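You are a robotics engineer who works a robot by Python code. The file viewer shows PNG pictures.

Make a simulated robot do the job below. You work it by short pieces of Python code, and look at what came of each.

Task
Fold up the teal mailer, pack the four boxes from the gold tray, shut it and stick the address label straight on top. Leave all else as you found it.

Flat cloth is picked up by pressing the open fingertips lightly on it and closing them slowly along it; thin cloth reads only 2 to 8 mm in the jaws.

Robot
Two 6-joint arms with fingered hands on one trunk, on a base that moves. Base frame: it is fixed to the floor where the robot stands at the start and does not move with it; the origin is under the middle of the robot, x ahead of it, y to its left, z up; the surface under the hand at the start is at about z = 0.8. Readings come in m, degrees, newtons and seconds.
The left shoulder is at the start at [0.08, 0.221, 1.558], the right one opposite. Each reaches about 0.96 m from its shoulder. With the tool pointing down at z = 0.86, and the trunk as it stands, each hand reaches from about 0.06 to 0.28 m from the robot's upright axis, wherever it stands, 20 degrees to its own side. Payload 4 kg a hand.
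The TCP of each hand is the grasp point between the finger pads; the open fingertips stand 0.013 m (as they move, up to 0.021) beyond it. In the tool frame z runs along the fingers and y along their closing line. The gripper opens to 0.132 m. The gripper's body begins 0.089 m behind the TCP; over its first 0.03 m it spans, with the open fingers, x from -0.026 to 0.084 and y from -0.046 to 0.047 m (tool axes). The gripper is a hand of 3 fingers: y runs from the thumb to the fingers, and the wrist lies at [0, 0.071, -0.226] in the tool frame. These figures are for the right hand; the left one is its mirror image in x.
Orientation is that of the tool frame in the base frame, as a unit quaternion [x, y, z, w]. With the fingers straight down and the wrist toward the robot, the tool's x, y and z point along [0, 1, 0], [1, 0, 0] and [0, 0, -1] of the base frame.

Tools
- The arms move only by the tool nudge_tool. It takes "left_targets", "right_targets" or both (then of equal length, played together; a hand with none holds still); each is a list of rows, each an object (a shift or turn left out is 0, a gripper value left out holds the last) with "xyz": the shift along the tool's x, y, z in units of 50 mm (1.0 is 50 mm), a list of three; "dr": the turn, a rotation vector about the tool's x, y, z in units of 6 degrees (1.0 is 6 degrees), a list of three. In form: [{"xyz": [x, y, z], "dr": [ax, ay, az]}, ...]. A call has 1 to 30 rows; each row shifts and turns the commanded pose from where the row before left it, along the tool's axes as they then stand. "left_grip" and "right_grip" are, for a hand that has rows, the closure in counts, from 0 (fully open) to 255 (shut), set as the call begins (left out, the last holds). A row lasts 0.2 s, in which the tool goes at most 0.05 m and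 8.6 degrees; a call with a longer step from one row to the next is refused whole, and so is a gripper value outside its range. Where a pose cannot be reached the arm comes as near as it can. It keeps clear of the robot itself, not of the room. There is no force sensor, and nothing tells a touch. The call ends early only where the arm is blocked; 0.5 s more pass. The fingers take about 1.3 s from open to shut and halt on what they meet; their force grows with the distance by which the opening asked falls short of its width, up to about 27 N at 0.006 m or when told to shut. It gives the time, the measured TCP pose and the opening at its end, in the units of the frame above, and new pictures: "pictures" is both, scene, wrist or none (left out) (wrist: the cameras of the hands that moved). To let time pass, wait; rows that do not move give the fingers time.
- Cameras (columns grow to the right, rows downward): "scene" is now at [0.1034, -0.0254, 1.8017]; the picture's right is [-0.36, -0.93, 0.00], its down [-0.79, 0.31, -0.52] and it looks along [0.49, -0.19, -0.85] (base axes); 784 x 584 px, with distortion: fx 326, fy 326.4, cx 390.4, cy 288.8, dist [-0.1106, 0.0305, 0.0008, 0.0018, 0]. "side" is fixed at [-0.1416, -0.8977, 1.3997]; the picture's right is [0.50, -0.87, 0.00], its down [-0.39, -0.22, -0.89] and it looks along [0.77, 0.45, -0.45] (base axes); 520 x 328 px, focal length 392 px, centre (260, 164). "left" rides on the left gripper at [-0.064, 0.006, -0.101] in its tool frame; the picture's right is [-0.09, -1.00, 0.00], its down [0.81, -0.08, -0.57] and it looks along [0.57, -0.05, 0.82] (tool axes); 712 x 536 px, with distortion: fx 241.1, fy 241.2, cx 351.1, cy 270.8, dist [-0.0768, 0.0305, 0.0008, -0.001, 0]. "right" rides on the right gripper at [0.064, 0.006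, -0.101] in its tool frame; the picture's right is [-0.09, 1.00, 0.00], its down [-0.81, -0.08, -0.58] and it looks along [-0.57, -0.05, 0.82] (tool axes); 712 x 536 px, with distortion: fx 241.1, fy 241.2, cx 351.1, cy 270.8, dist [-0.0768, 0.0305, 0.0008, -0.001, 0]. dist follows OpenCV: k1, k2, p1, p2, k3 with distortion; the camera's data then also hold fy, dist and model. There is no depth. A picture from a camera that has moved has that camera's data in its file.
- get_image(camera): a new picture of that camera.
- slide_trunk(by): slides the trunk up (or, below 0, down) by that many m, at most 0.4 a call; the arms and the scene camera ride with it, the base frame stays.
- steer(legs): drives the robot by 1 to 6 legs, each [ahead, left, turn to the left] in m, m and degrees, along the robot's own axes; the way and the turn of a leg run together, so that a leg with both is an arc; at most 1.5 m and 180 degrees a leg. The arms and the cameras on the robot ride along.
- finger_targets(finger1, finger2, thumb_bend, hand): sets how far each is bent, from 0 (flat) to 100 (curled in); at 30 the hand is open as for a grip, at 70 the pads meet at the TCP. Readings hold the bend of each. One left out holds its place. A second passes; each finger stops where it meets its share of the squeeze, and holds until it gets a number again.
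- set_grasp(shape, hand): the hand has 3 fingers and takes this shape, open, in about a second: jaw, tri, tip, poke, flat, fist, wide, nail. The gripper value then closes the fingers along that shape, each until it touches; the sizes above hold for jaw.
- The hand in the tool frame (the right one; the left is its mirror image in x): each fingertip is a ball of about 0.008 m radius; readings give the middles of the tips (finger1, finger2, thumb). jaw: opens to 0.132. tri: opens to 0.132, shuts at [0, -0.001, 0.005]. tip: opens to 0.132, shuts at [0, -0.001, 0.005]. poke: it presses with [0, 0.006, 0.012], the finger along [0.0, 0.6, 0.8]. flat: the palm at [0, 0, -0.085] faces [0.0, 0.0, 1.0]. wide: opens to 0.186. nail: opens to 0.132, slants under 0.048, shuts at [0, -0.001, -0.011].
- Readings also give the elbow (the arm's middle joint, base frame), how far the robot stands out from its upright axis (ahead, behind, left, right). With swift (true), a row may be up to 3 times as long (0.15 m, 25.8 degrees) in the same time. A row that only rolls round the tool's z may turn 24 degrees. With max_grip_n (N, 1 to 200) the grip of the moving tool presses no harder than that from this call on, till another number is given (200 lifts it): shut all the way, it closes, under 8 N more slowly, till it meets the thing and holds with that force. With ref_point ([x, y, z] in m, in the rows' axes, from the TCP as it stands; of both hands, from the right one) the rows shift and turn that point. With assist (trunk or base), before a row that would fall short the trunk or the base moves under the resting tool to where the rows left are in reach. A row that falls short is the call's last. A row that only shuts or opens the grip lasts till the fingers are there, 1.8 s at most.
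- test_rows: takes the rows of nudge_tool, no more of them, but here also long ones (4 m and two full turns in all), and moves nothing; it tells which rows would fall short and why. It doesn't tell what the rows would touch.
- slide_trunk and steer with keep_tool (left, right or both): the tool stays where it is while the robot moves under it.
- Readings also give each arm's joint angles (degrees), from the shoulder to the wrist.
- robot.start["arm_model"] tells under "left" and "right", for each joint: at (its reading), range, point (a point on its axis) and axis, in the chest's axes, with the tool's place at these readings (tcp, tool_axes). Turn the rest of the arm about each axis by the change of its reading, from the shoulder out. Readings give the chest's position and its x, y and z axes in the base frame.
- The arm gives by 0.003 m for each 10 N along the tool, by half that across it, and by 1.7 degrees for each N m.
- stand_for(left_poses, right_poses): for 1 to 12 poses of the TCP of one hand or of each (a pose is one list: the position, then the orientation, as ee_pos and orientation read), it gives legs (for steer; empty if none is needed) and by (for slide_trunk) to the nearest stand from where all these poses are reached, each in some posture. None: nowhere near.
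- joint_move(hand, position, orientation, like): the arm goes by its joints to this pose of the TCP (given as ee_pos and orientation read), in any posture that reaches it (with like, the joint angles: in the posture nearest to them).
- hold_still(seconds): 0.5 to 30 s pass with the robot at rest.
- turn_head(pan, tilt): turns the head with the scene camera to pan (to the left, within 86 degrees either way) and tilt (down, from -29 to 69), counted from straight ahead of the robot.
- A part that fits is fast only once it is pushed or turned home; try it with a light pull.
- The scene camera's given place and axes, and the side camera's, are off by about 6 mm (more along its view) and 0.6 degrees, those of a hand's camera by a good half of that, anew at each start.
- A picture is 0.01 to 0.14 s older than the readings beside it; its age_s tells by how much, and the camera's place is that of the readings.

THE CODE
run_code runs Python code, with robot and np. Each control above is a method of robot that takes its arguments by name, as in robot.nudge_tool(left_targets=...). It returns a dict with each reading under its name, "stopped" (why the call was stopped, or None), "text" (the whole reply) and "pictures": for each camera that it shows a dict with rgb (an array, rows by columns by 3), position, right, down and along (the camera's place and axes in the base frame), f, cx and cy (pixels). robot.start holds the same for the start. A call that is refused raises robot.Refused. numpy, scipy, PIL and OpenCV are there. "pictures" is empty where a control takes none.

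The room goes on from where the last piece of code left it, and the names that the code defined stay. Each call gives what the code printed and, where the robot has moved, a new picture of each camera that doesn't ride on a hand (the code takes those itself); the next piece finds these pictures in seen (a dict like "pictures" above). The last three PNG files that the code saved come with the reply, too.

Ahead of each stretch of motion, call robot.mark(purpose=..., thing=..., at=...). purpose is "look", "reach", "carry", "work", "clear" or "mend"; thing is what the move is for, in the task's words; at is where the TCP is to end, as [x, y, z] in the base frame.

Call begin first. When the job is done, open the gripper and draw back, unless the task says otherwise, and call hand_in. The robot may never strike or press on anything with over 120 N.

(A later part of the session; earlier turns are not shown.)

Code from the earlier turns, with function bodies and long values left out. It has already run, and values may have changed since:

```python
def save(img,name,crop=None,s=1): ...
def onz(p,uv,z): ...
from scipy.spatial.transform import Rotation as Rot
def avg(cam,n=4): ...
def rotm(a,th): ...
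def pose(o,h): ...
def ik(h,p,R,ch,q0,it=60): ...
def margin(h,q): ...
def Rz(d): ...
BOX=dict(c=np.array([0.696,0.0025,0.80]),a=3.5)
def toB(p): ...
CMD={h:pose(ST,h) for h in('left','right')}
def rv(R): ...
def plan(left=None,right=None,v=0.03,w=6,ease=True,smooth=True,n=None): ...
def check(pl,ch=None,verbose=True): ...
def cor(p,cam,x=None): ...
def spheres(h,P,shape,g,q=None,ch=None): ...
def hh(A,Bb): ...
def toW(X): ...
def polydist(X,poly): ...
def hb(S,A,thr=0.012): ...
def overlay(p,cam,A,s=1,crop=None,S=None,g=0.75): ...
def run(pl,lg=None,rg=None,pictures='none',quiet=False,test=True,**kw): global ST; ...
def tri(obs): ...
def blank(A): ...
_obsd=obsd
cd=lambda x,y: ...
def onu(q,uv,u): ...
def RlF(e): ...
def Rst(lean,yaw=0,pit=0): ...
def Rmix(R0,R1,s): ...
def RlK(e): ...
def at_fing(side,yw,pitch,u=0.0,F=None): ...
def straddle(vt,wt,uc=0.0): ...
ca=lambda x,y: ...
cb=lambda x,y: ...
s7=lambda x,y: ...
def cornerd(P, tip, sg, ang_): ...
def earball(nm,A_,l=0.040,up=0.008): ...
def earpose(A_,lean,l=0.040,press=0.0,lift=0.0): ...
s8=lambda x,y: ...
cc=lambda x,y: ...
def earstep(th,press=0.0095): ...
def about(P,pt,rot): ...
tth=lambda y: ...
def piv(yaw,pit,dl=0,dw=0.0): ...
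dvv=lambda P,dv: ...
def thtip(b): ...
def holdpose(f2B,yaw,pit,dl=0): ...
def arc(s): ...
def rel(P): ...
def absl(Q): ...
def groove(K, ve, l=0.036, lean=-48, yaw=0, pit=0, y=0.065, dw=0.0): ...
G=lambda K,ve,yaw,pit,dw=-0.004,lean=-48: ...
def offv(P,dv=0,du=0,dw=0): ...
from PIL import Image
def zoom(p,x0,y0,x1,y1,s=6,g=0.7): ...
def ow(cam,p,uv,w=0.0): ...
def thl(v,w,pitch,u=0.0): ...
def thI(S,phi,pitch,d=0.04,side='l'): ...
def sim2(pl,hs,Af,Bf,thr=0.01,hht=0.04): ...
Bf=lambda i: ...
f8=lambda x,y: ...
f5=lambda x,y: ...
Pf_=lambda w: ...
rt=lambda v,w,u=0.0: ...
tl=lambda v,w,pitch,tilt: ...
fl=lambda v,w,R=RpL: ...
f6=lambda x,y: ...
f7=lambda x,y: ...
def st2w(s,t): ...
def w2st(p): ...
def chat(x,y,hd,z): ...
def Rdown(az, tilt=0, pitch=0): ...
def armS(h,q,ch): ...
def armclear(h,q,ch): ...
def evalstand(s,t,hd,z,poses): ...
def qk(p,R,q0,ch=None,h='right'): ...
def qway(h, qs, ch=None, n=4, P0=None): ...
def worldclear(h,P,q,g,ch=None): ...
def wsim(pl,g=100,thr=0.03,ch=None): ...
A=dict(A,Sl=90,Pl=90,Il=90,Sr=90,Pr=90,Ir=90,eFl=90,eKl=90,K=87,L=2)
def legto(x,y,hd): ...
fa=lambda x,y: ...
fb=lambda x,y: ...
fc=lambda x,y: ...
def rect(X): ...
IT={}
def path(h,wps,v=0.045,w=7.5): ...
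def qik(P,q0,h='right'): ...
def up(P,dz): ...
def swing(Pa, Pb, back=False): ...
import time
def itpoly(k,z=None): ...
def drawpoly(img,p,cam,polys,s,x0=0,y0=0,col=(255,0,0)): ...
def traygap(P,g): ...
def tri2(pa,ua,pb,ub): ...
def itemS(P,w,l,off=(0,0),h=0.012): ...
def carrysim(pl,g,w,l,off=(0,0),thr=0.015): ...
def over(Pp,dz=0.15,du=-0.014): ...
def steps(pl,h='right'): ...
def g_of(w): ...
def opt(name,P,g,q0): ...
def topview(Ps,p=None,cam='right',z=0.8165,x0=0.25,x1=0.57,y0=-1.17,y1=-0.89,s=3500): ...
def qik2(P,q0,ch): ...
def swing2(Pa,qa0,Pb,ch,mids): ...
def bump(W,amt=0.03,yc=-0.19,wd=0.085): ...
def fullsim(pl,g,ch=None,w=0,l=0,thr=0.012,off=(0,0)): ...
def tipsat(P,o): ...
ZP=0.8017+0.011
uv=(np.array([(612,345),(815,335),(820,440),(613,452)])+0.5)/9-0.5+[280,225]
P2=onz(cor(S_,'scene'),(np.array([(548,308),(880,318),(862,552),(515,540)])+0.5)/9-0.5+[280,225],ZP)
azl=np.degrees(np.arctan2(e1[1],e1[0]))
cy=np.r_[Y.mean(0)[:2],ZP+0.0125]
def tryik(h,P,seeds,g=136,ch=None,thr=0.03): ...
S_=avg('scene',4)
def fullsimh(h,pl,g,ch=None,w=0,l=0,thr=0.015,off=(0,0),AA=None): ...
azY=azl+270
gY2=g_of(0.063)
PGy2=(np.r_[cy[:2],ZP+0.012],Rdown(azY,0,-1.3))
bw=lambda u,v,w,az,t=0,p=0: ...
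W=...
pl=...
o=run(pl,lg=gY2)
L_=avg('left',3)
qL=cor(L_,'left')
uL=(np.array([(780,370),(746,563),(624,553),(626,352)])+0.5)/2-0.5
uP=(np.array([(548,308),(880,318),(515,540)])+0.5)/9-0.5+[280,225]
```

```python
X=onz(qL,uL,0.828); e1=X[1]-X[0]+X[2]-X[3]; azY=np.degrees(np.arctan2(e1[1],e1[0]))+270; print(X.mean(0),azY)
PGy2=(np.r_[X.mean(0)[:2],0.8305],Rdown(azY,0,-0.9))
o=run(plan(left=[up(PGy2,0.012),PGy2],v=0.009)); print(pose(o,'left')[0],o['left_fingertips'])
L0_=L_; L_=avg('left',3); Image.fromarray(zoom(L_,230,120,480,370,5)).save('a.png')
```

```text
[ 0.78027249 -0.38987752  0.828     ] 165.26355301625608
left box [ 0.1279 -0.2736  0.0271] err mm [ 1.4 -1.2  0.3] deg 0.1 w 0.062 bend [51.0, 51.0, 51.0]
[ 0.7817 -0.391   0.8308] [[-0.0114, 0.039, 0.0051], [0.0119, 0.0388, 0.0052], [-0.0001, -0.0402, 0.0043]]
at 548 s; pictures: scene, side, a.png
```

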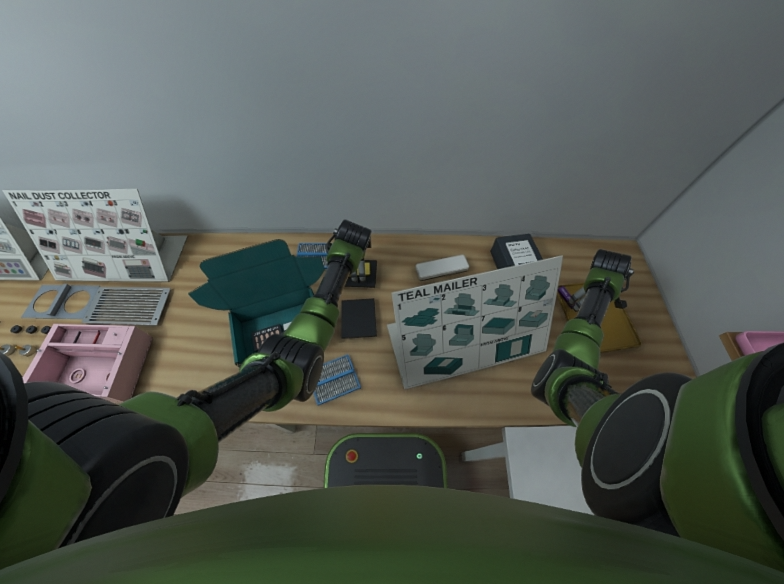

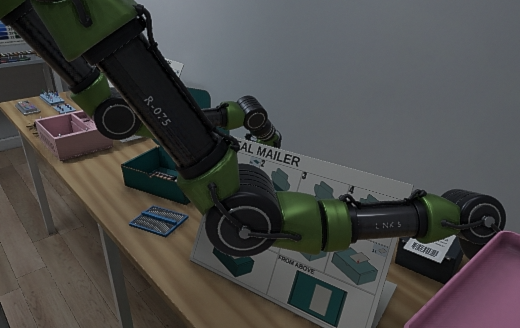

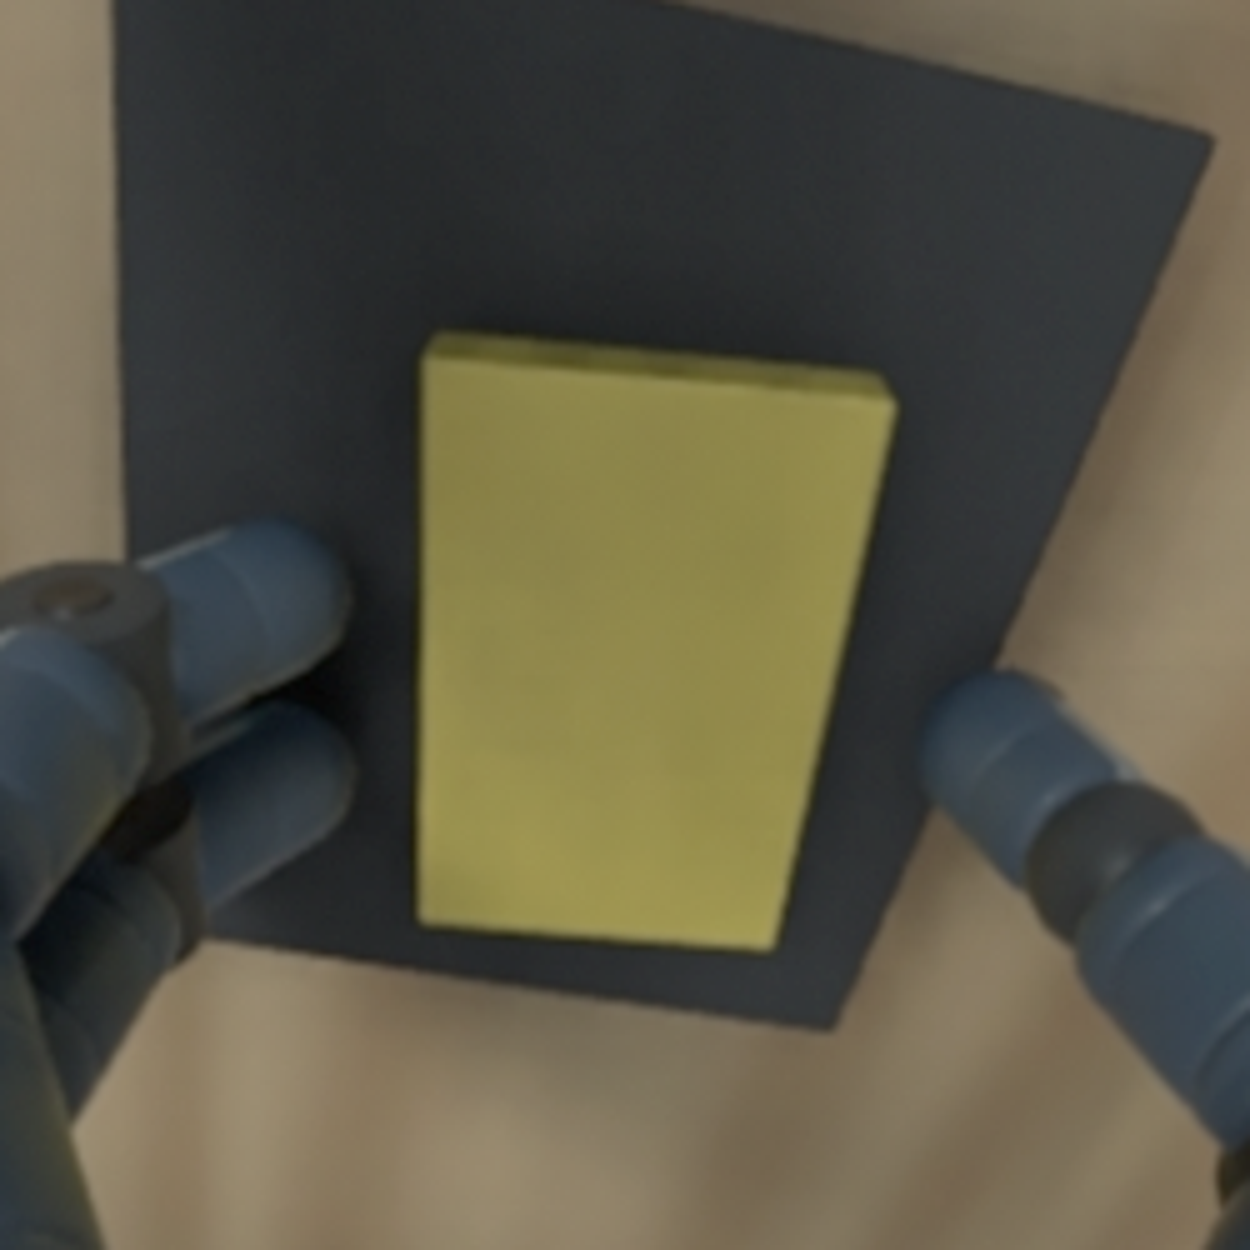

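```python
q1=cor(L_,'left'); u1=(np.array([(896,404),(773,950),(418,920),(424,354)])+0.5)/5-0.5+[230,120]
u0=(np.array([(705,494),(617,986),(309,957),(316,457)])+0.5)/5-0.5+[250,85]
for a,b in zip(u0,u1): X,e=tri([(qL,a),(q1,b)]); print(X.round(4),e)
for z in (0.822,0.824,0.826,0.828):
    X=onz(q1,u1,z); X0=onz(qL,u0,z); print(z,X.mean(0).round(4),X0.mean(0).round(4),np.linalg.norm(X-np.roll(X,1,0),axis=1).round(4))
for a,b in zip((np.array([(963,283),(676,1073)])+0.5)/5-0.5+[250,85],(np.array([(1214,140),(834,1030)])+0.5)/5-0.5+[230,120]): X,e=tri([(qL,a),(q1,b)]); print('pad',X.round(4),e)
Pm_=pose(o,'left'); T=Pm_[0]+np.array(o['left_fingertips'])@Pm_[1].T; print(T.round(4))
# bottom edge
ub=(np.array([(880,374),(438,333)])+0.5)/5-0.5+[230,120]; Xt=onz(q1,u1[[0,3]],0.826)
for t_ in (0.007,0.008,0.009,0.010): print(t_,((onz(q1,ub,0.826-t_)-Xt)[:,:2]*1000).round(1).tolist())
```

```text
[ 0.8117 -0.3648  0.816 ] [np.float64(0.6), np.float64(0.7)]
[ 0.7923 -0.4394  0.8153] [np.float64(0.4), np.float64(0.5)]
[ 0.745  -0.4268  0.8152] [np.float64(0.3), np.float64(0.3)]
[ 0.7637 -0.3543  0.8083] [np.float64(0.2), np.float64(0.2)]
0.822 [ 0.7791 -0.3919  0.822 ] [ 0.7796 -0.3927  0.822 ] [0.0455 0.0726 0.0462 0.0726]
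0.824 [ 0.7793 -0.3906  0.824 ] [ 0.7799 -0.3917  0.824 ] [0.0447 0.0713 0.0454 0.0714]
0.826 [ 0.7795 -0.3894  0.826 ] [ 0.7801 -0.3908  0.826 ] [0.0439 0.07   0.0446 0.0701]
0.828 [ 0.7798 -0.3882  0.828 ] [ 0.7804 -0.3898  0.828 ] [0.0431 0.0688 0.0438 0.0688]
pad [ 0.8462 -0.3467  0.8047] [np.float64(0.0), np.float64(0.1)]
pad [ 0.8002 -0.4681  0.8053] [np.float64(0.3), np.float64(0.4)]
[[ 0.7468 -0.37    0.8263]
 [ 0.7411 -0.3926  0.8262]
 [ 0.8205 -0.4012  0.8259]]
0.007 [[-0.3, 0.7], [0.3, -0.1]]
0.008 [[-0.1, 0.4], [0.1, -0.3]]
0.009 [[0.0, 0.0], [-0.1, -0.5]]
0.01 [[0.2, -0.3], [-0.3, -0.8]]
at 548 s; pictures: none, as the robot has not moved
```

```python
PGy3=(PGy2[0]+[-0.0012,0.0008,-0.003],PGy2[1])
o=run({'left':[((PGy2[0]+PGy3[0])/2,PGy2[1]),PGy3,PGy3]},lg=156); print(pose(o,'left')[0],o['left_fingertips'])
L_=avg('left',3); Image.fromarray(zoom(L_,230,120,480,370,5)).save('a.png')
```

```text
left box [ 0.1277 -0.2732  0.0267] err mm [ 2.4 -1.6  2.9] deg 0.1 w 0.044 bend [59.0, 58.0, 56.0]
[ 0.7815 -0.3906  0.8304] [[-0.0119, 0.0278, 0.0042], [0.0115, 0.028, 0.0041], [0.0, -0.0279, 0.0032]]
at 549 s; pictures: scene, side, a.png
```

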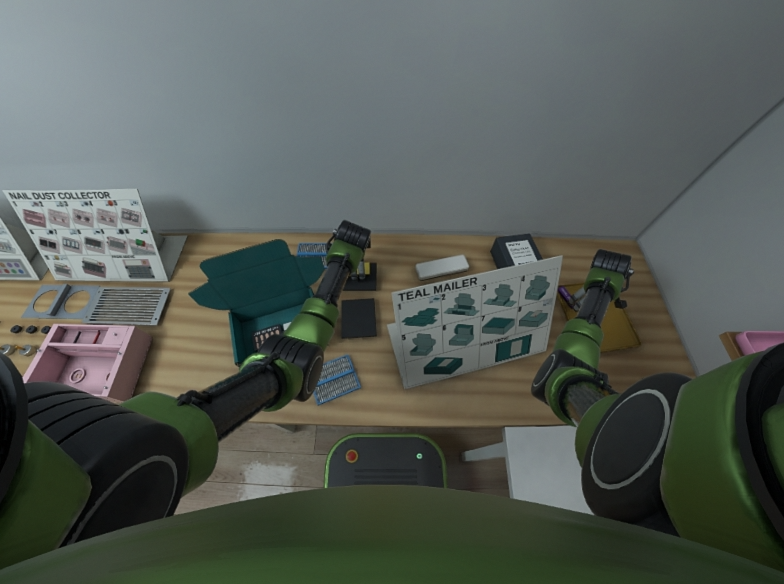

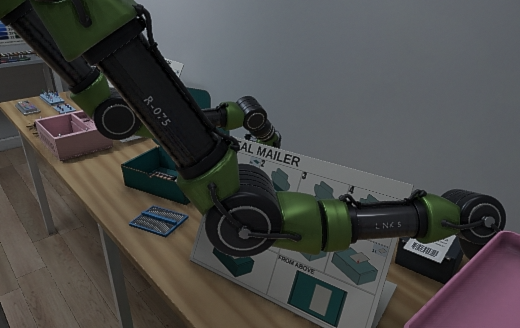

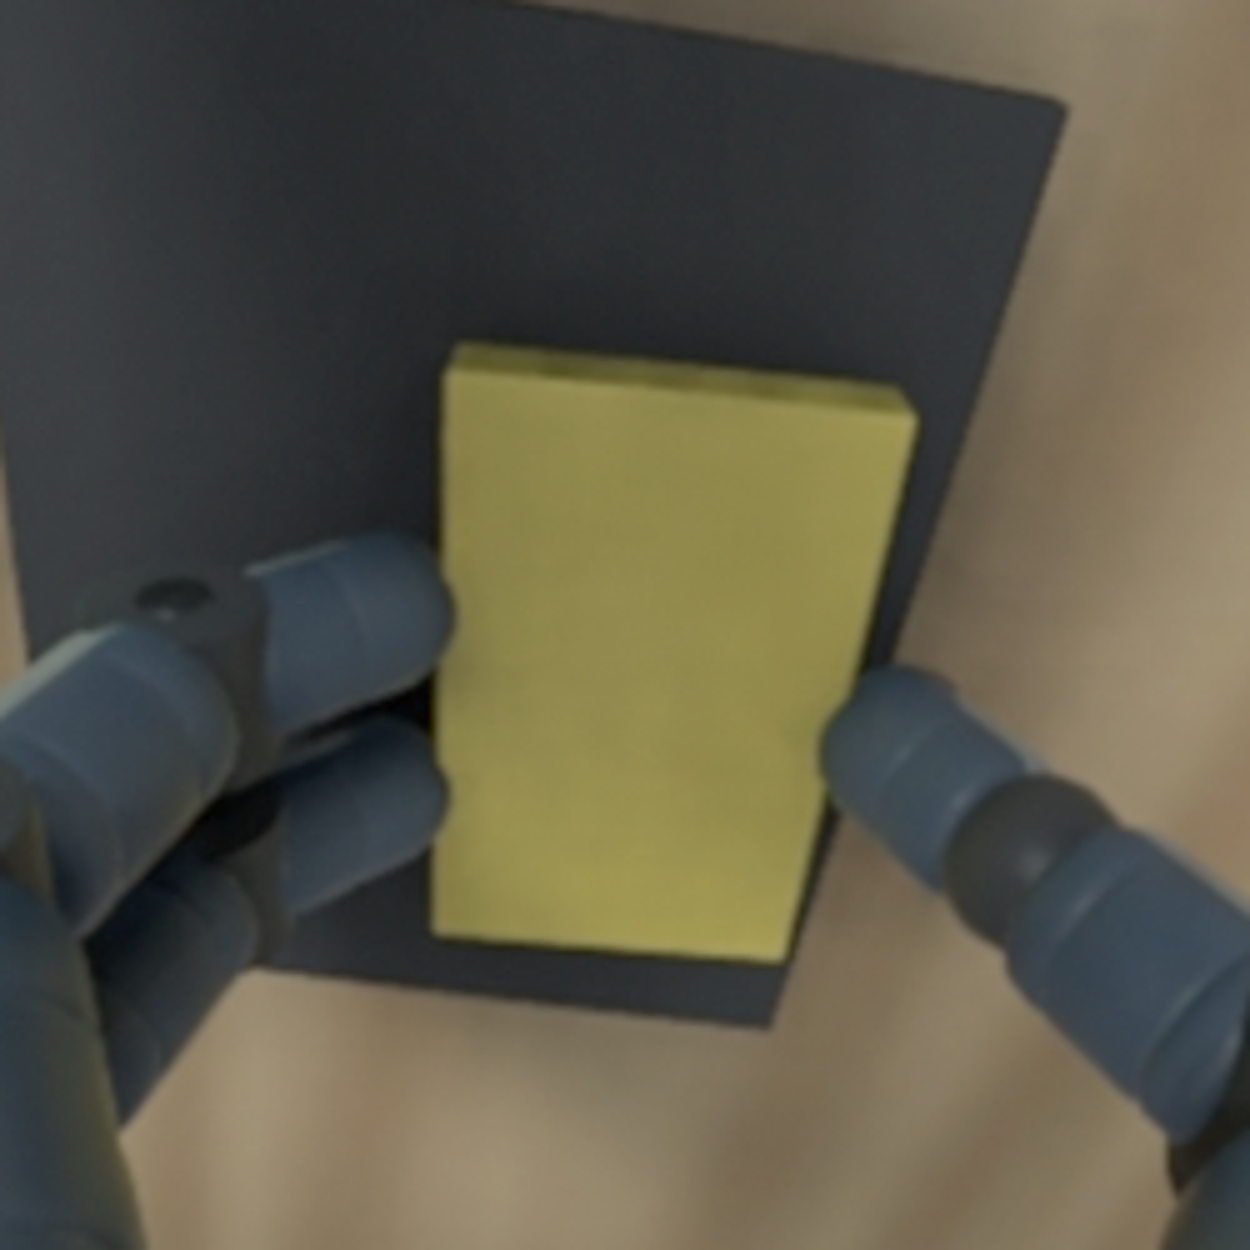

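```python
PPy=bw(-0.001,0.034,0.0145+0.0128,198,0,-0.9)
Pl1=(PGy3[0]+[0.001,0,0.028],PGy3[1])
cm=dict(CMD); CMD['left']=Pl1
W=[bw(0.085,-0.268,0.085,168),bw(0.02,-0.235,0.112,174),bw(-0.008,-0.13,0.118,184),bw(-0.006,-0.03,0.105,194),bw(-0.002,0.025,0.075,198,0,-0.9),up(PPy,0.02)]
pl=plan(left=W,v=0.042,w=7.5); fullsimh('left',pl,168,None,0.044,0.07,thr=0.015); CMD.update(cm)
```

```text
left rows 12 min margin 17 max err 0.0001 max joint step 11 end q [  13.  -10.    0.  110.  -16.  -63. -155.]
2 [ 0.702 -0.375  0.906]  {'Wr': (15, 'cam')}  
(np.float64(0.0474), np.float64(4.1))
at 549 s; pictures: none, as the robot has not moved
```

```python
PGy4=up(PGy3,0.0005)
o=run({'left':[PGy4]*3},lg=255,max_grip_n=5); print(pose(o,'left')[0],o['left_fingertips'])
robot.mark(purpose='mend',thing='yellow box into the mailer',at=PPy[0].tolist())
o=run(plan(left=[Pl1],v=0.011)); print(pose(o,'left')[0],o['left_fingertips'])
L_=avg('left',1); Image.fromarray(zoom(L_,230,120,480,370,5)).save('a.png')
```

```text
left box [ 0.128  -0.2734  0.0271] err mm [ 2.7 -1.8  2.8] deg 0.2 w 0.0422 bend [58.0, 58.0, 57.0]
[ 0.7818 -0.3908  0.8308] [[-0.0128, 0.0282, 0.0051], [0.0119, 0.0284, 0.005], [-0.0006, -0.0295, 0.0041]]
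left box [ 0.1269 -0.2723  0.0514] err mm [ 0.6 -0.7 -0.4] deg 0.1 w 0.0419 bend [58.0, 57.0, 58.0]
[ 0.7807 -0.3898  0.8551] [[-0.0124, 0.0284, 0.0056], [0.012, 0.0289, 0.0053], [-0.0003, -0.0279, 0.0031]]
at 552 s; pictures: scene, side, a.png
```

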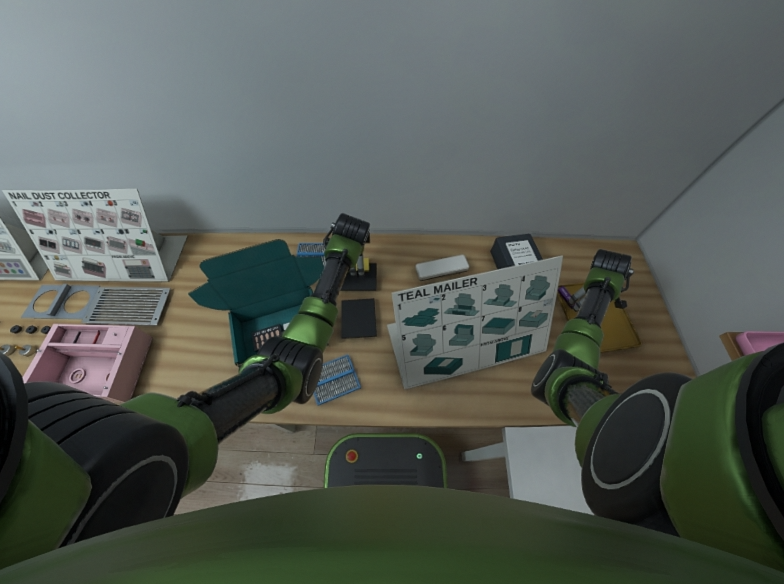

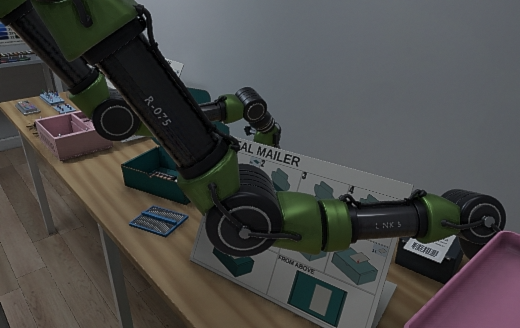

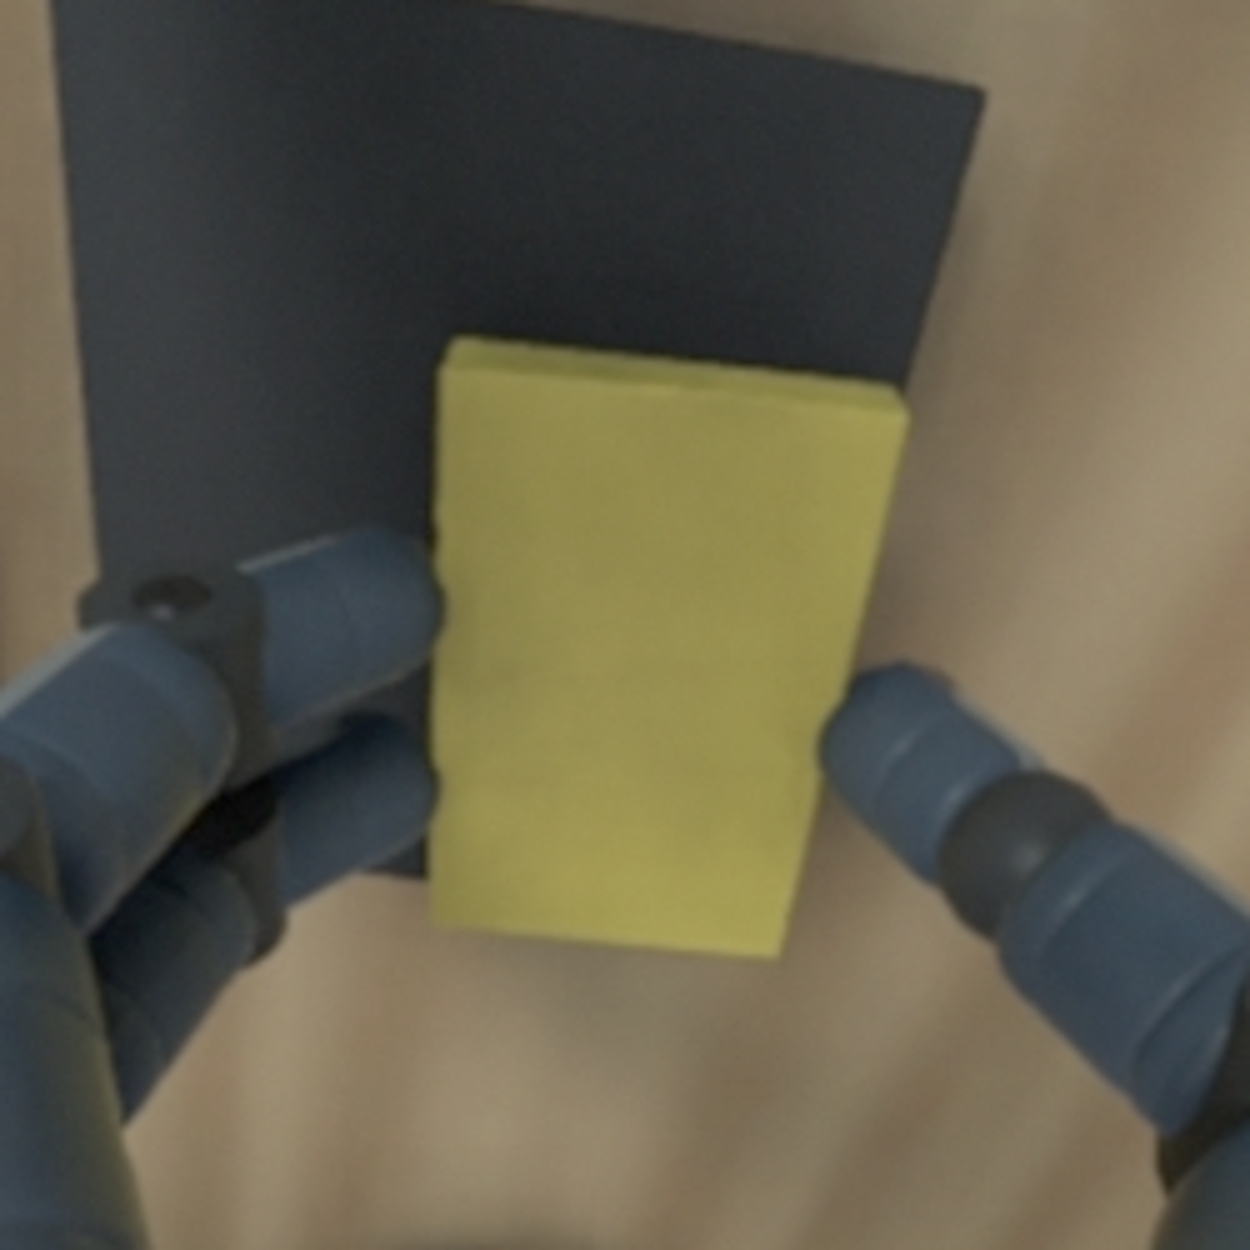

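```python
pl=plan(left=W[:-1]+[up(PPy,0.016)],v=0.04,w=7.5)
pl['left']+=[up(PPy,0.007),up(PPy,0.0015),PPy]
print(steps(pl,'left'))
o=run(pl,test=False); print(o['left_fingertips'])
L_=avg('left',1); save(overlay(L_,'left',A,2),'a.png')
```

```text
(np.float64(0.0432), np.float64(3.9))
left box [-0.0001  0.0348  0.0278] err mm [0.9 0.8 0.5] deg 0.4 w 0.0418 bend [58.0, 57.0, 58.0]
[[-0.0124, 0.0284, 0.0056], [0.012, 0.0289, 0.0053], [-0.0003, -0.0279, 0.0031]]
at 556 s; pictures: scene, side, a.png
```

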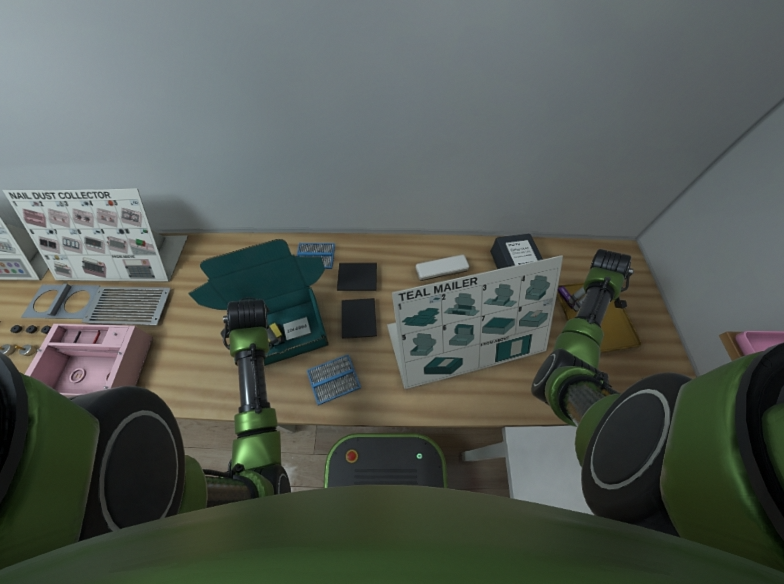

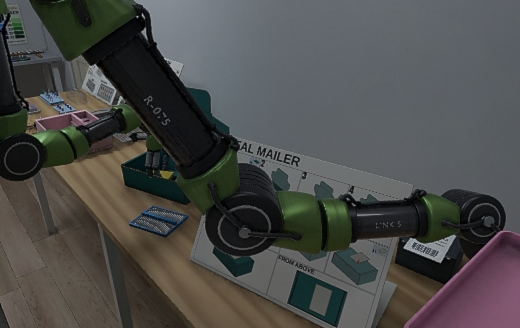

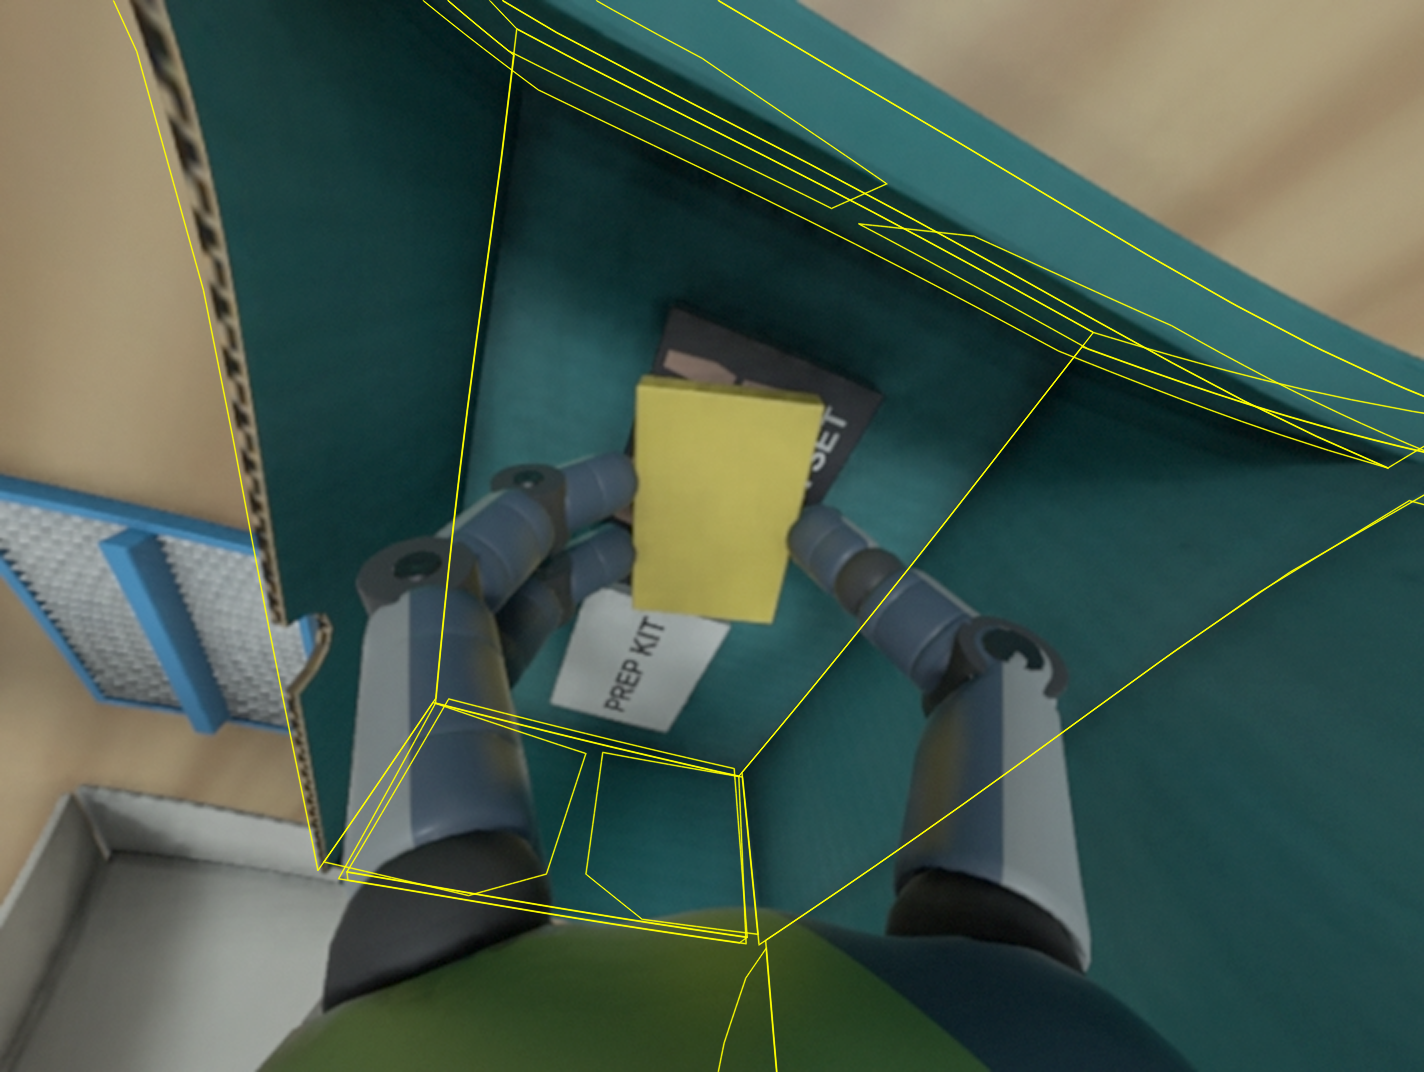

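```python
robot.mark(purpose='clear',thing='yellow box in the mailer',at=up(PPy,0.14)[0].tolist())
o=run({'left':[PPy]*2},lg=148)
IT.pop('yellow')
Bk=blank(A)
for k in ('K','L','T','Wl','Wr','F','Il','Pl'): print(k,Bk[k].round(4).tolist())
print(w2st(np.array([0.126,-0.268])),w2st(np.array([0.18,0.0])))
```

```text
left box [-0.0003  0.0344  0.0275] err mm [0.7 0.4 0.2] deg 0.4 w 0.0549 bend [54.0, 54.0, 53.0]
K [[0.077, -0.1135, 0.0], [0.0808, -0.1135, 0.0734], [0.0808, 0.1135, 0.0734], [0.077, 0.1135, 0.0]]
L [[0.0808, -0.1075, 0.0734], [0.0835, -0.1075, 0.2229], [0.0835, 0.1075, 0.2229], [0.0808, 0.1075, 0.0734]]
T [[0.0835, -0.1023, 0.2229], [0.0844, -0.1023, 0.2769], [0.0846, -0.09, 0.2895], [0.0846, 0.09, 0.2895], [0.0844, 0.1023, 0.2769], [0.0835, 0.1023, 0.2229]]
Wl [[0.0809, 0.1075, 0.0759], [0.0798, 0.124, 0.0819], [0.0788, 0.1429, 0.0979], [0.0782, 0.1569, 0.117], [0.0776, 0.1708, 0.142], [0.0785, 0.1708, 0.194], [0.0834, 0.1075, 0.2179]]
Wr [[0.0809, -0.1075, 0.0759], [0.0793, -0.1239, 0.0819], [0.0776, -0.1428, 0.098], [0.0764, -0.1567, 0.117], [0.0754, -0.1707, 0.142], [0.0763, -0.1707, 0.194], [0.0834, -0.1075, 0.2179]]
F [[-0.077, -0.1135, 0.0], [-0.0833, -0.1135, 0.0723], [-0.0833, 0.1135, 0.0723], [-0.077, 0.1135, 0.0]]
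Il [[-0.074, 0.11, 0.0725], [-0.071, 0.11, 0.001], [0.071, 0.11, 0.001], [0.074, 0.11, 0.0725]]
Pl [[-0.074, 0.1175, 0.0725], [-0.074, 0.11, 0.0725], [0.074, 0.11, 0.0725], [0.074, 0.1175, 0.0725]]
(np.float64(-0.33599999999999997), np.float64(-0.19884999999999997)) (np.float64(-0.065454), np.float64(-0.237762))
at 557 s; pictures: scene, side
```

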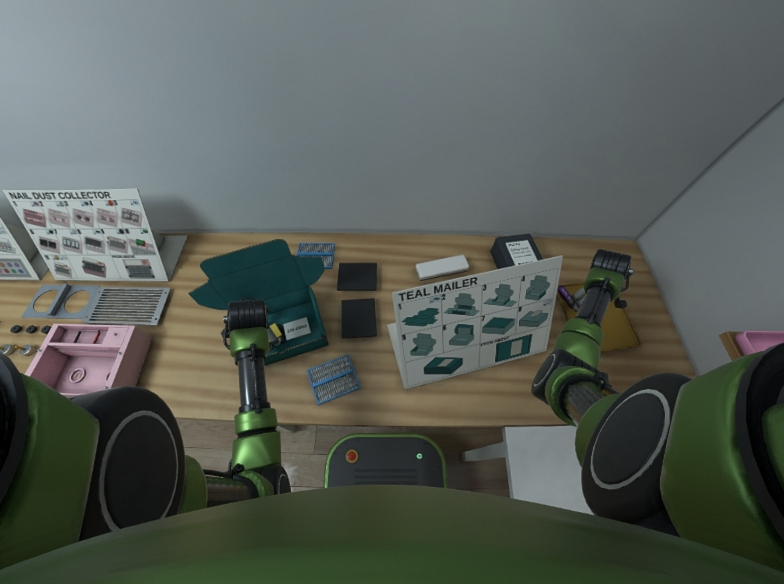

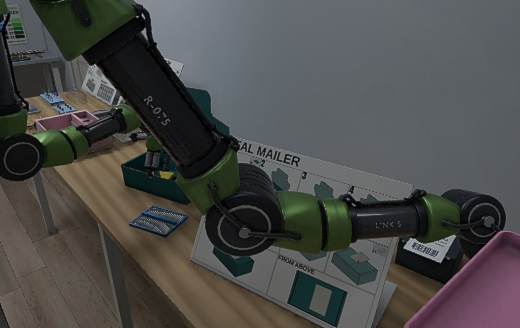

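```python
HG=np.array([0.0808,0,0.0734]); VH=np.array([0,1.,0])
def lidframe(al):
    a=np.radians(al); return np.array([-np.cos(a),0,np.sin(a)]),np.array([-np.sin(a),0,-np.cos(a)])
def wingpose(s,ph,al,a=0.112,b=0.04,be=30,fin=1,ga=0,off=-0.001):
    h,m=lidframe(al); p=np.radians(ph); d=s*VH*np.cos(p)+m*np.sin(p); n=m*np.cos(p)-s*VH*np.sin(p)
    X=HG+s*0.1075*VH+a*h+b*d+off*n
    z=-(h*np.cos(np.radians(be))+d*np.sin(np.radians(be))); y=fin*n
    R=Rz(BOX['a'])@np.c_[np.cross(y,z),y,z]@rotm((1,0,0),np.radians(ga))
    return (toW(X)-R@np.array([0,0,0.0047]),R)
def Aof(al,ph,T=0):
    a=dict(A); a['L']=180-A['K']-al; a['Wl']=a['Wr']=ph; a['T']=T; return a
seq=[(5,89),(35,89),(70,89),(102,89),(102,72),(102,55),(98,38)]
seeds=[[0,20,0,80,q5,q6,q7] for q5,q6 in((0,-70),(60,-60),(-60,-60)) for q7 in(-130,-45,45,130)]
def evalseq(h,poses,As,ch,g=250,verbose=False):
    best=None
    for s_ in seeds:
        q,e=ik(h,*poses[0],ch,np.array(s_,float),80)
        if e>1e-3: continue
        if best is not None and np.abs(q-best[2][0]).max()<3: continue
        qs=[q]; ok=True
        for P0,P1 in zip(poses,poses[1:]):
            r_=rv(P0[1].T@P1[1])
            for f in (0.5,1):
                q,e=ik(h,P0[0]+(P1[0]-P0[0])*f,P0[1]@Rot.from_rotvec(r_*f).as_matrix(),ch,q,60)
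                if e>1e-3: ok=False;break
            if not ok: break
            qs.append(q)
        if not ok: continue
        m=min(margin(h,q) for q in qs)
        if best is None or m>best[0]: best=(m,0,np.array(qs))
    if best is None: return None
    cl=min(min(worldclear(h,P,q,g,ch)[k] for k in('cardA','cardH')) for P,q in zip(poses,best[2]))
    return round(best[0]),round(cl*1000),best[2]
def selfclear(h,poses,As,g=250):
    out=(1,'')
    for P,a in zip(poses,As):
        S=spheres(h,P,'jaw',g); X=toB(S[0])
        for n,poly in blank(a).items():
            d=polydist(X,poly)-S[1]
            if n==('Wl' if h=='left' else 'Wr'): d=np.where([nm[-1]=='2' and nm[:2] in('f1','f2','th') for nm in S[2]],1,d)
            if d.min()<out[0]: out=(d.min(),n+':'+S[2][d.argmin()])
    return round(out[0]*1000),out[1]
As=[Aof(al,ph) for ph,al in seq]
t0=time.time()
for h,s in(('left',1),('right',-1)):
  for fin in (1,-1):
    for be in (0,20,40,60):
        ps=[wingpose(s,ph,al,be=be,fin=fin) for ph,al in seq]; sc=selfclear(h,ps,As); row=[]
        for st_ in((0.15,-0.12,0,1.43),(0.15,-0.12,0,1.56),(0.05,-0.12,0,1.43),(0.05,-0.12,0,1.3)):
            r=evalseq(h,ps,As,chat(*st_)); row.append(r and (r[0],r[1],int(r[2][0][6])))
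        print(h,fin,be,sc,row)
print(time.time()-t0)
```

```text
left 1 0 (7, 'T:f20') [None, None, None, None]
left 1 20 (15, 'Wl:f21') [None, (2, 257, -169), (1, 257, -165), None]
left 1 40 (15, 'Wl:f11') [(4, 238, -167), None, (3, 238, -169), (2, 238, -158)]
left 1 60 (-4, 'F:f10') [None, None, None, (13, 218, -159)]
left -1 0 (-4, 'T:cam') [None, None, None, None]
left -1 20 (17, 'Wl:th1') [None, None, None, None]
left -1 40 (15, 'Sl:f21') [None, None, None, None]
left -1 60 (6, 'Sl:f20') [None, None, None, None]
right 1 0 (7, 'T:f20') [None, (1, 134, -163), None, None]
right 1 20 (15, 'Wr:f21') [None, None, (3, 68, -168), None]
right 1 40 (15, 'Wr:f11') [(3, 11, -169), None, (0, 23, -172), (4, -15, -160)]
right 1 60 (-4, 'F:f10') [None, None, None, (10, -48, -161)]
right -1 0 (-4, 'T:cam') [None, None, None, None]
right -1 20 (17, 'Wr:th1') [None, None, None, None]
right -1 40 (15, 'Sr:f21') [None, None, None, None]
right -1 60 (6, 'Sr:f20') [None, None, None, None]
62.94160175323486
at 557 s; pictures: none, as the robot has not moved
```

```python
seq=[(22,89),(45,89),(75,89),(102,89),(102,72),(102,55),(98,38)]
As=[Aof(al,ph) for ph,al in seq]
seeds=[[0,20,0,80,q5,-70,-150] for q5 in(0,40,-40)]
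for h,s in(('left',1),('right',-1)):
    for be,st_ in ((10,(0.15,-0.1,0,1.56)),(25,(0.15,-0.1,0,1.56)),(25,(0.1,-0.1,0,1.48)),(40,(0.1,-0.1,0,1.48))):
        ps=[wingpose(s,ph,al,be=be) for ph,al in seq]
        r=evalseq(h,ps,As,chat(*st_)); print(h,be,st_,r and r[:2])
        if r: print(r[2].round(0)[[0,3,4,5,6]])
```

```text
left 10 (0.15, -0.1, 0, 1.56) (2, 265)
[[ -12.    4.    0.   96.  -18.  -62. -138.]
 [ -27.   16.    0.   81.  -39. -113.  -57.]
 [ -33.    3.    0.   92.  -44. -104.  -41.]
 [ -41.   -6.    0.   91.  -51.  -94.  -18.]
 [ -49.   -8.    0.   78.  -64.  -87.    7.]]
left 25 (0.15, -0.1, 0, 1.56) (8, 253)
[[  -5.   -1.    0.   99.   -2.  -51. -142.]
 [ -31.    9.    0.   87.  -46. -107.  -45.]
 [ -39.   -1.    0.   91.  -52.  -99.  -25.]
 [ -47.   -6.    0.   83.  -61.  -93.    1.]
 [ -53.   -4.    0.   63.  -73.  -90.   28.]]
left 25 (0.1, -0.1, 0, 1.48) (3, 253)
[[  -4.    9.    0.  101.   -1.  -63. -143.]
 [ -28.   17.    0.   89.  -49. -112.  -56.]
 [ -34.    5.    0.   97.  -54. -103.  -38.]
 [ -41.   -3.    0.   94.  -62.  -94.  -14.]
 [ -46.   -6.    0.   80.  -76.  -88.   12.]]
left 40 (0.1, -0.1, 0, 1.48) (11, 238)
[[   2.    4.    0.  101.   16.  -52. -147.]
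 [ -33.   11.    0.   92.  -56. -104.  -43.]
 [ -39.    1.    0.   94.  -63.  -97.  -21.]
 [ -45.   -3.    0.   85.  -73.  -93.    5.]
 [ -47.   -1.    0.   64.  -86.  -92.   33.]]
right 10 (0.15, -0.1, 0, 1.56) (6, 123)
[[  -6.    4.    0.   96.  -12.  -60. -147.]
 [ -22.   14.    0.   84.  -41. -109.  -63.]
 [ -28.   -0.    0.   95.  -44.  -99.  -47.]
 [ -34.  -10.    0.   95.  -52.  -87.  -24.]
 [ -41.  -13.    0.   83.  -67.  -78.    3.]]
right 25 (0.15, -0.1, 0, 1.56) (13, 100)
[[   1.    1.    0.   97.    7.  -51. -153.]
 [ -27.    6.    0.   91.  -47. -102.  -51.]
 [ -33.   -5.    0.   95.  -53.  -92.  -31.]
 [ -40.  -11.    0.   88.  -63.  -84.   -3.]
 [ -46.  -10.    0.   69.  -78.  -82.   26.]]
right 25 (0.1, -0.1, 0, 1.48) (8, 86)
[[   1.   10.    0.  100.    6.  -63. -152.]
 [ -24.   14.    0.   93.  -49. -107.  -61.]
 [ -29.    1.    0.  101.  -53.  -96.  -43.]
 [ -34.   -8.    0.   99.  -62.  -86.  -18.]
 [ -38.  -11.    0.   85.  -78.  -78.   10.]]
right 40 (0.1, -0.1, 0, 1.48) (15, 48)
[[   8.    7.    0.   98.   24.  -55. -157.]
 [ -28.    8.    0.   97.  -55.  -99.  -48.]
 [ -33.   -3.    0.   99.  -63.  -90.  -26.]
 [ -38.   -8.    0.   90.  -74.  -84.    2.]
 [ -40.   -6.    0.   70.  -90.  -83.   33.]]
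at 557 s; pictures: none, as the robot has not moved
```

```python
seqG=[(22,89,0),(45,89,6),(75,89,15),(102,89,22),(102,72,22),(102,55,22),(98,38,20)]
for sg in (1,-1):
    P=wingpose(1,102,89,be=35,ga=22*sg); print(sg,toB(P[0]+P[1]@np.array([0,0.071,-0.226])))
seeds=[[0,20,0,80,0,-70,-150]]
def wingeval(be,st_,sg):
    ch=chat(*st_); out=[];Q={};PS={}
    for h,s in(('left',1),('right',-1)):
        PS[h]=[wingpose(s,ph,al,be=be,ga=sg*ga) for ph,al,ga in seqG]; r=evalseq(h,PS[h],As,ch)
        if r is None: return None
        out+=list(r[:2]); Q[h]=r[2]
    d=min(hh(spheres('left',PS['left'][i],'jaw',250,Q['left'][i],ch),spheres('right',PS['right'][i],'jaw',250,Q['right'][i],ch))[0] for i in range(3,7))
    return out,d,Q,PS
sg=1 if toB((lambda P:P[0]+P[1]@np.array([0,0.071,-0.226]))(wingpose(1,102,89,be=35,ga=22)))[1]>0.06 else -1
for be in (20,35):
    print(be,[selfclear(h,[wingpose(s,ph,al,be=be,ga=sg*ga) for ph,al,ga in seqG],As) for h,s in(('left',1),('right',-1))])
    for st_ in ((0.12,-0.1,0,1.435),(0.18,-0.1,0,1.435),(0.12,-0.1,0,1.52),(0.18,-0.1,0,1.52),(0.18,-0.08,0,1.58),(0.15,-0.15,0,1.52),(0.15,-0.05,-8,1.52)):
        r=wingeval(be,st_,sg); print('  ',st_,r and r[:2])
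```

```text
1 [-0.03657974 -0.07109969  0.33682222]
-1 [-0.10311055  0.09162318  0.37924164]
20 [(10, 'Wl:f21'), (10, 'Wr:f21')]
   (0.12, -0.1, 0, 1.435) ([5, 341, 8, 83], 0.0904)
   (0.18, -0.1, 0, 1.435) ([2, 341, 6, 80], 0.0904)
   (0.12, -0.1, 0, 1.52) ([18, 341, 21, 105], 0.0904)
   (0.18, -0.1, 0, 1.52) ([15, 341, 19, 103], 0.0904)
   (0.18, -0.08, 0, 1.58) ([23, 341, 17, 107], 0.0904)
   (0.15, -0.15, 0, 1.52) ([19, 341, 17, 94], 0.0904)
   (0.15, -0.05, -8, 1.52) ([13, 341, 15, 107], 0.0904)
35 [(8, 'Wl:f11'), (8, 'Wr:f11')]
   (0.12, -0.1, 0, 1.435) ([19, 327, 20, 51], 0.0672)
   (0.18, -0.1, 0, 1.435) ([16, 327, 19, 50], 0.0672)
   (0.12, -0.1, 0, 1.52) ([25, 327, 15, 68], 0.0672)
   (0.18, -0.1, 0, 1.52) ([26, 327, 14, 68], 0.0672)
   (0.18, -0.08, 0, 1.58) ([28, 327, 5, 76], 0.0672)
   (0.15, -0.15, 0, 1.52) ([16, 327, 24, 64], 0.0672)
   (0.15, -0.05, -8, 1.52) ([24, 327, 8, 72], 0.0672)
at 557 s; pictures: none, as the robot has not moved
```

```python
seeds=[[0,20,0,80,0,-70,-150],[30,0,0,110,0,-70,-150],[-30,20,0,80,0,-60,-140]]
for be in (20,28,35):
    for st_ in ((0.13,-0.266,-18.2,1.435),(0.13,-0.266,-18.2,1.52),(0.13,-0.266,-18.2,1.58),(0.12,-0.2,-5,1.5),(0.12,-0.14,0,1.48)):
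        ch=chat(*st_); row=[]
        for h,s in(('left',1),('right',-1)):
            r=evalseq(h,[wingpose(s,ph,al,be=be,ga=-ga) for ph,al,ga in seqG],As,ch); row.append(r and r[:2])
        print(be,st_,row)
```

```text
20 (0.13, -0.266, -18.2, 1.435) [(1, 320), (9, 64)]
20 (0.13, -0.266, -18.2, 1.52) [None, (21, 92)]
20 (0.13, -0.266, -18.2, 1.58) [None, (30, 107)]
20 (0.12, -0.2, -5, 1.5) [(14, 341), (15, 85)]
20 (0.12, -0.14, 0, 1.48) [(14, 341), (13, 87)]
28 (0.13, -0.266, -18.2, 1.435) [(1, 326), (14, 52)]
28 (0.13, -0.266, -18.2, 1.52) [None, (25, 76)]
28 (0.13, -0.266, -18.2, 1.58) [None, None]
28 (0.12, -0.2, -5, 1.5) [(11, 334), (21, 71)]
28 (0.12, -0.14, 0, 1.48) [(21, 334), (20, 73)]
35 (0.13, -0.266, -18.2, 1.435) [None, (19, 40)]
35 (0.13, -0.266, -18.2, 1.52) [None, (30, 61)]
35 (0.13, -0.266, -18.2, 1.58) [None, None]
35 (0.12, -0.2, -5, 1.5) [(8, 327), (26, 56)]
35 (0.12, -0.14, 0, 1.48) [(20, 327), (24, 56)]
at 557 s; pictures: none, as the robot has not moved
```

```python
STAND=(0.12,-0.14,0,1.48); BE=28
Pw0=wingpose(1,22,89,be=BE); print(toB(Pw0[0]),Pw0[1].round(2))
PLwait=(toW(np.array([0.0,0.2,0.2])),Rdown(215,-10))
print(Rdown(215,-10)[:,2])
W=[up(PPy,0.04),bw(-0.008,0.045,0.115,200),bw(-0.012,0.11,0.165,206),PLwait]
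pl=plan(left=W,v=0.04,w=7); fullsimh('left',pl,148,thr=0.012)
for f in (0,0.5,1):
    ch=chat(0.13-0.01*f,-0.266+0.126*f,-18.2*(1-f),1.435+0.045*f); q_,e=ik('left',*PLwait,ch,np.array([30,0,0,110,0,-70,-150.]),200); print(q_.round(0),e)
```

```text
[0.06389152 0.14700781 0.18927241] [[ 0.34 -0.92  0.2 ]
 [-0.81 -0.4  -0.43]
 [ 0.48 -0.02 -0.88]]
[-0.0996005   0.14224426 -0.98480775]
left rows 8 min margin 3 max err 0.0000 max joint step 6 end q [  33.    1.    0.  124.  -21.  -89. -169.]
(np.float64(0.0422), np.float64(5.2))
[  33.    1.    0.  123.  -21.  -89. -169.] 3.118917685888457e-05
[  10.    3.    0.  117.  -28.  -89. -157.] 3.553074584414535e-05
[ -10.    8.    0.  106.  -33.  -90. -146.] 4.541152953782422e-06
at 557 s; pictures: none, as the robot has not moved
```

```python
PLwait=(toW(np.array([0.0,0.2,0.2])),Rdown(222,10))
W=[up(PPy,0.04),bw(-0.008,0.045,0.115,202),bw(-0.012,0.11,0.165,211,4),PLwait]
pl=plan(left=W,v=0.04,w=7); fullsimh('left',pl,148,thr=0.012)
assert margin('left',check(pl,verbose=False)['left'][-1])>3
o=run(pl)
S_=avg('scene',3); save(overlay(S_,'scene',A,4,(160,200,440,420)),'a.png')
R2_=avg('right',4)
Image.fromarray(zoom(R2_,300,190,460,350,8)).save('b.png')
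print(pose(o,'right')[0]-CMD['right'][0])
```

```text
left rows 8 min margin 11 max err 0.0000 max joint step 7 end q [  44.   -2.    0.  127.   -3.  -85. -161.]
(np.float64(0.0422), np.float64(4.8))
left box [0.0008 0.1998 0.2022] err mm [ 0.8 -0.2  2.2] deg 0.3 w 0.0547 bend [54.0, 54.0, 53.0]
[-0.00183727 -0.00028707 -0.0018    ]
at 559 s; pictures: scene, side, a.png, b.png
```

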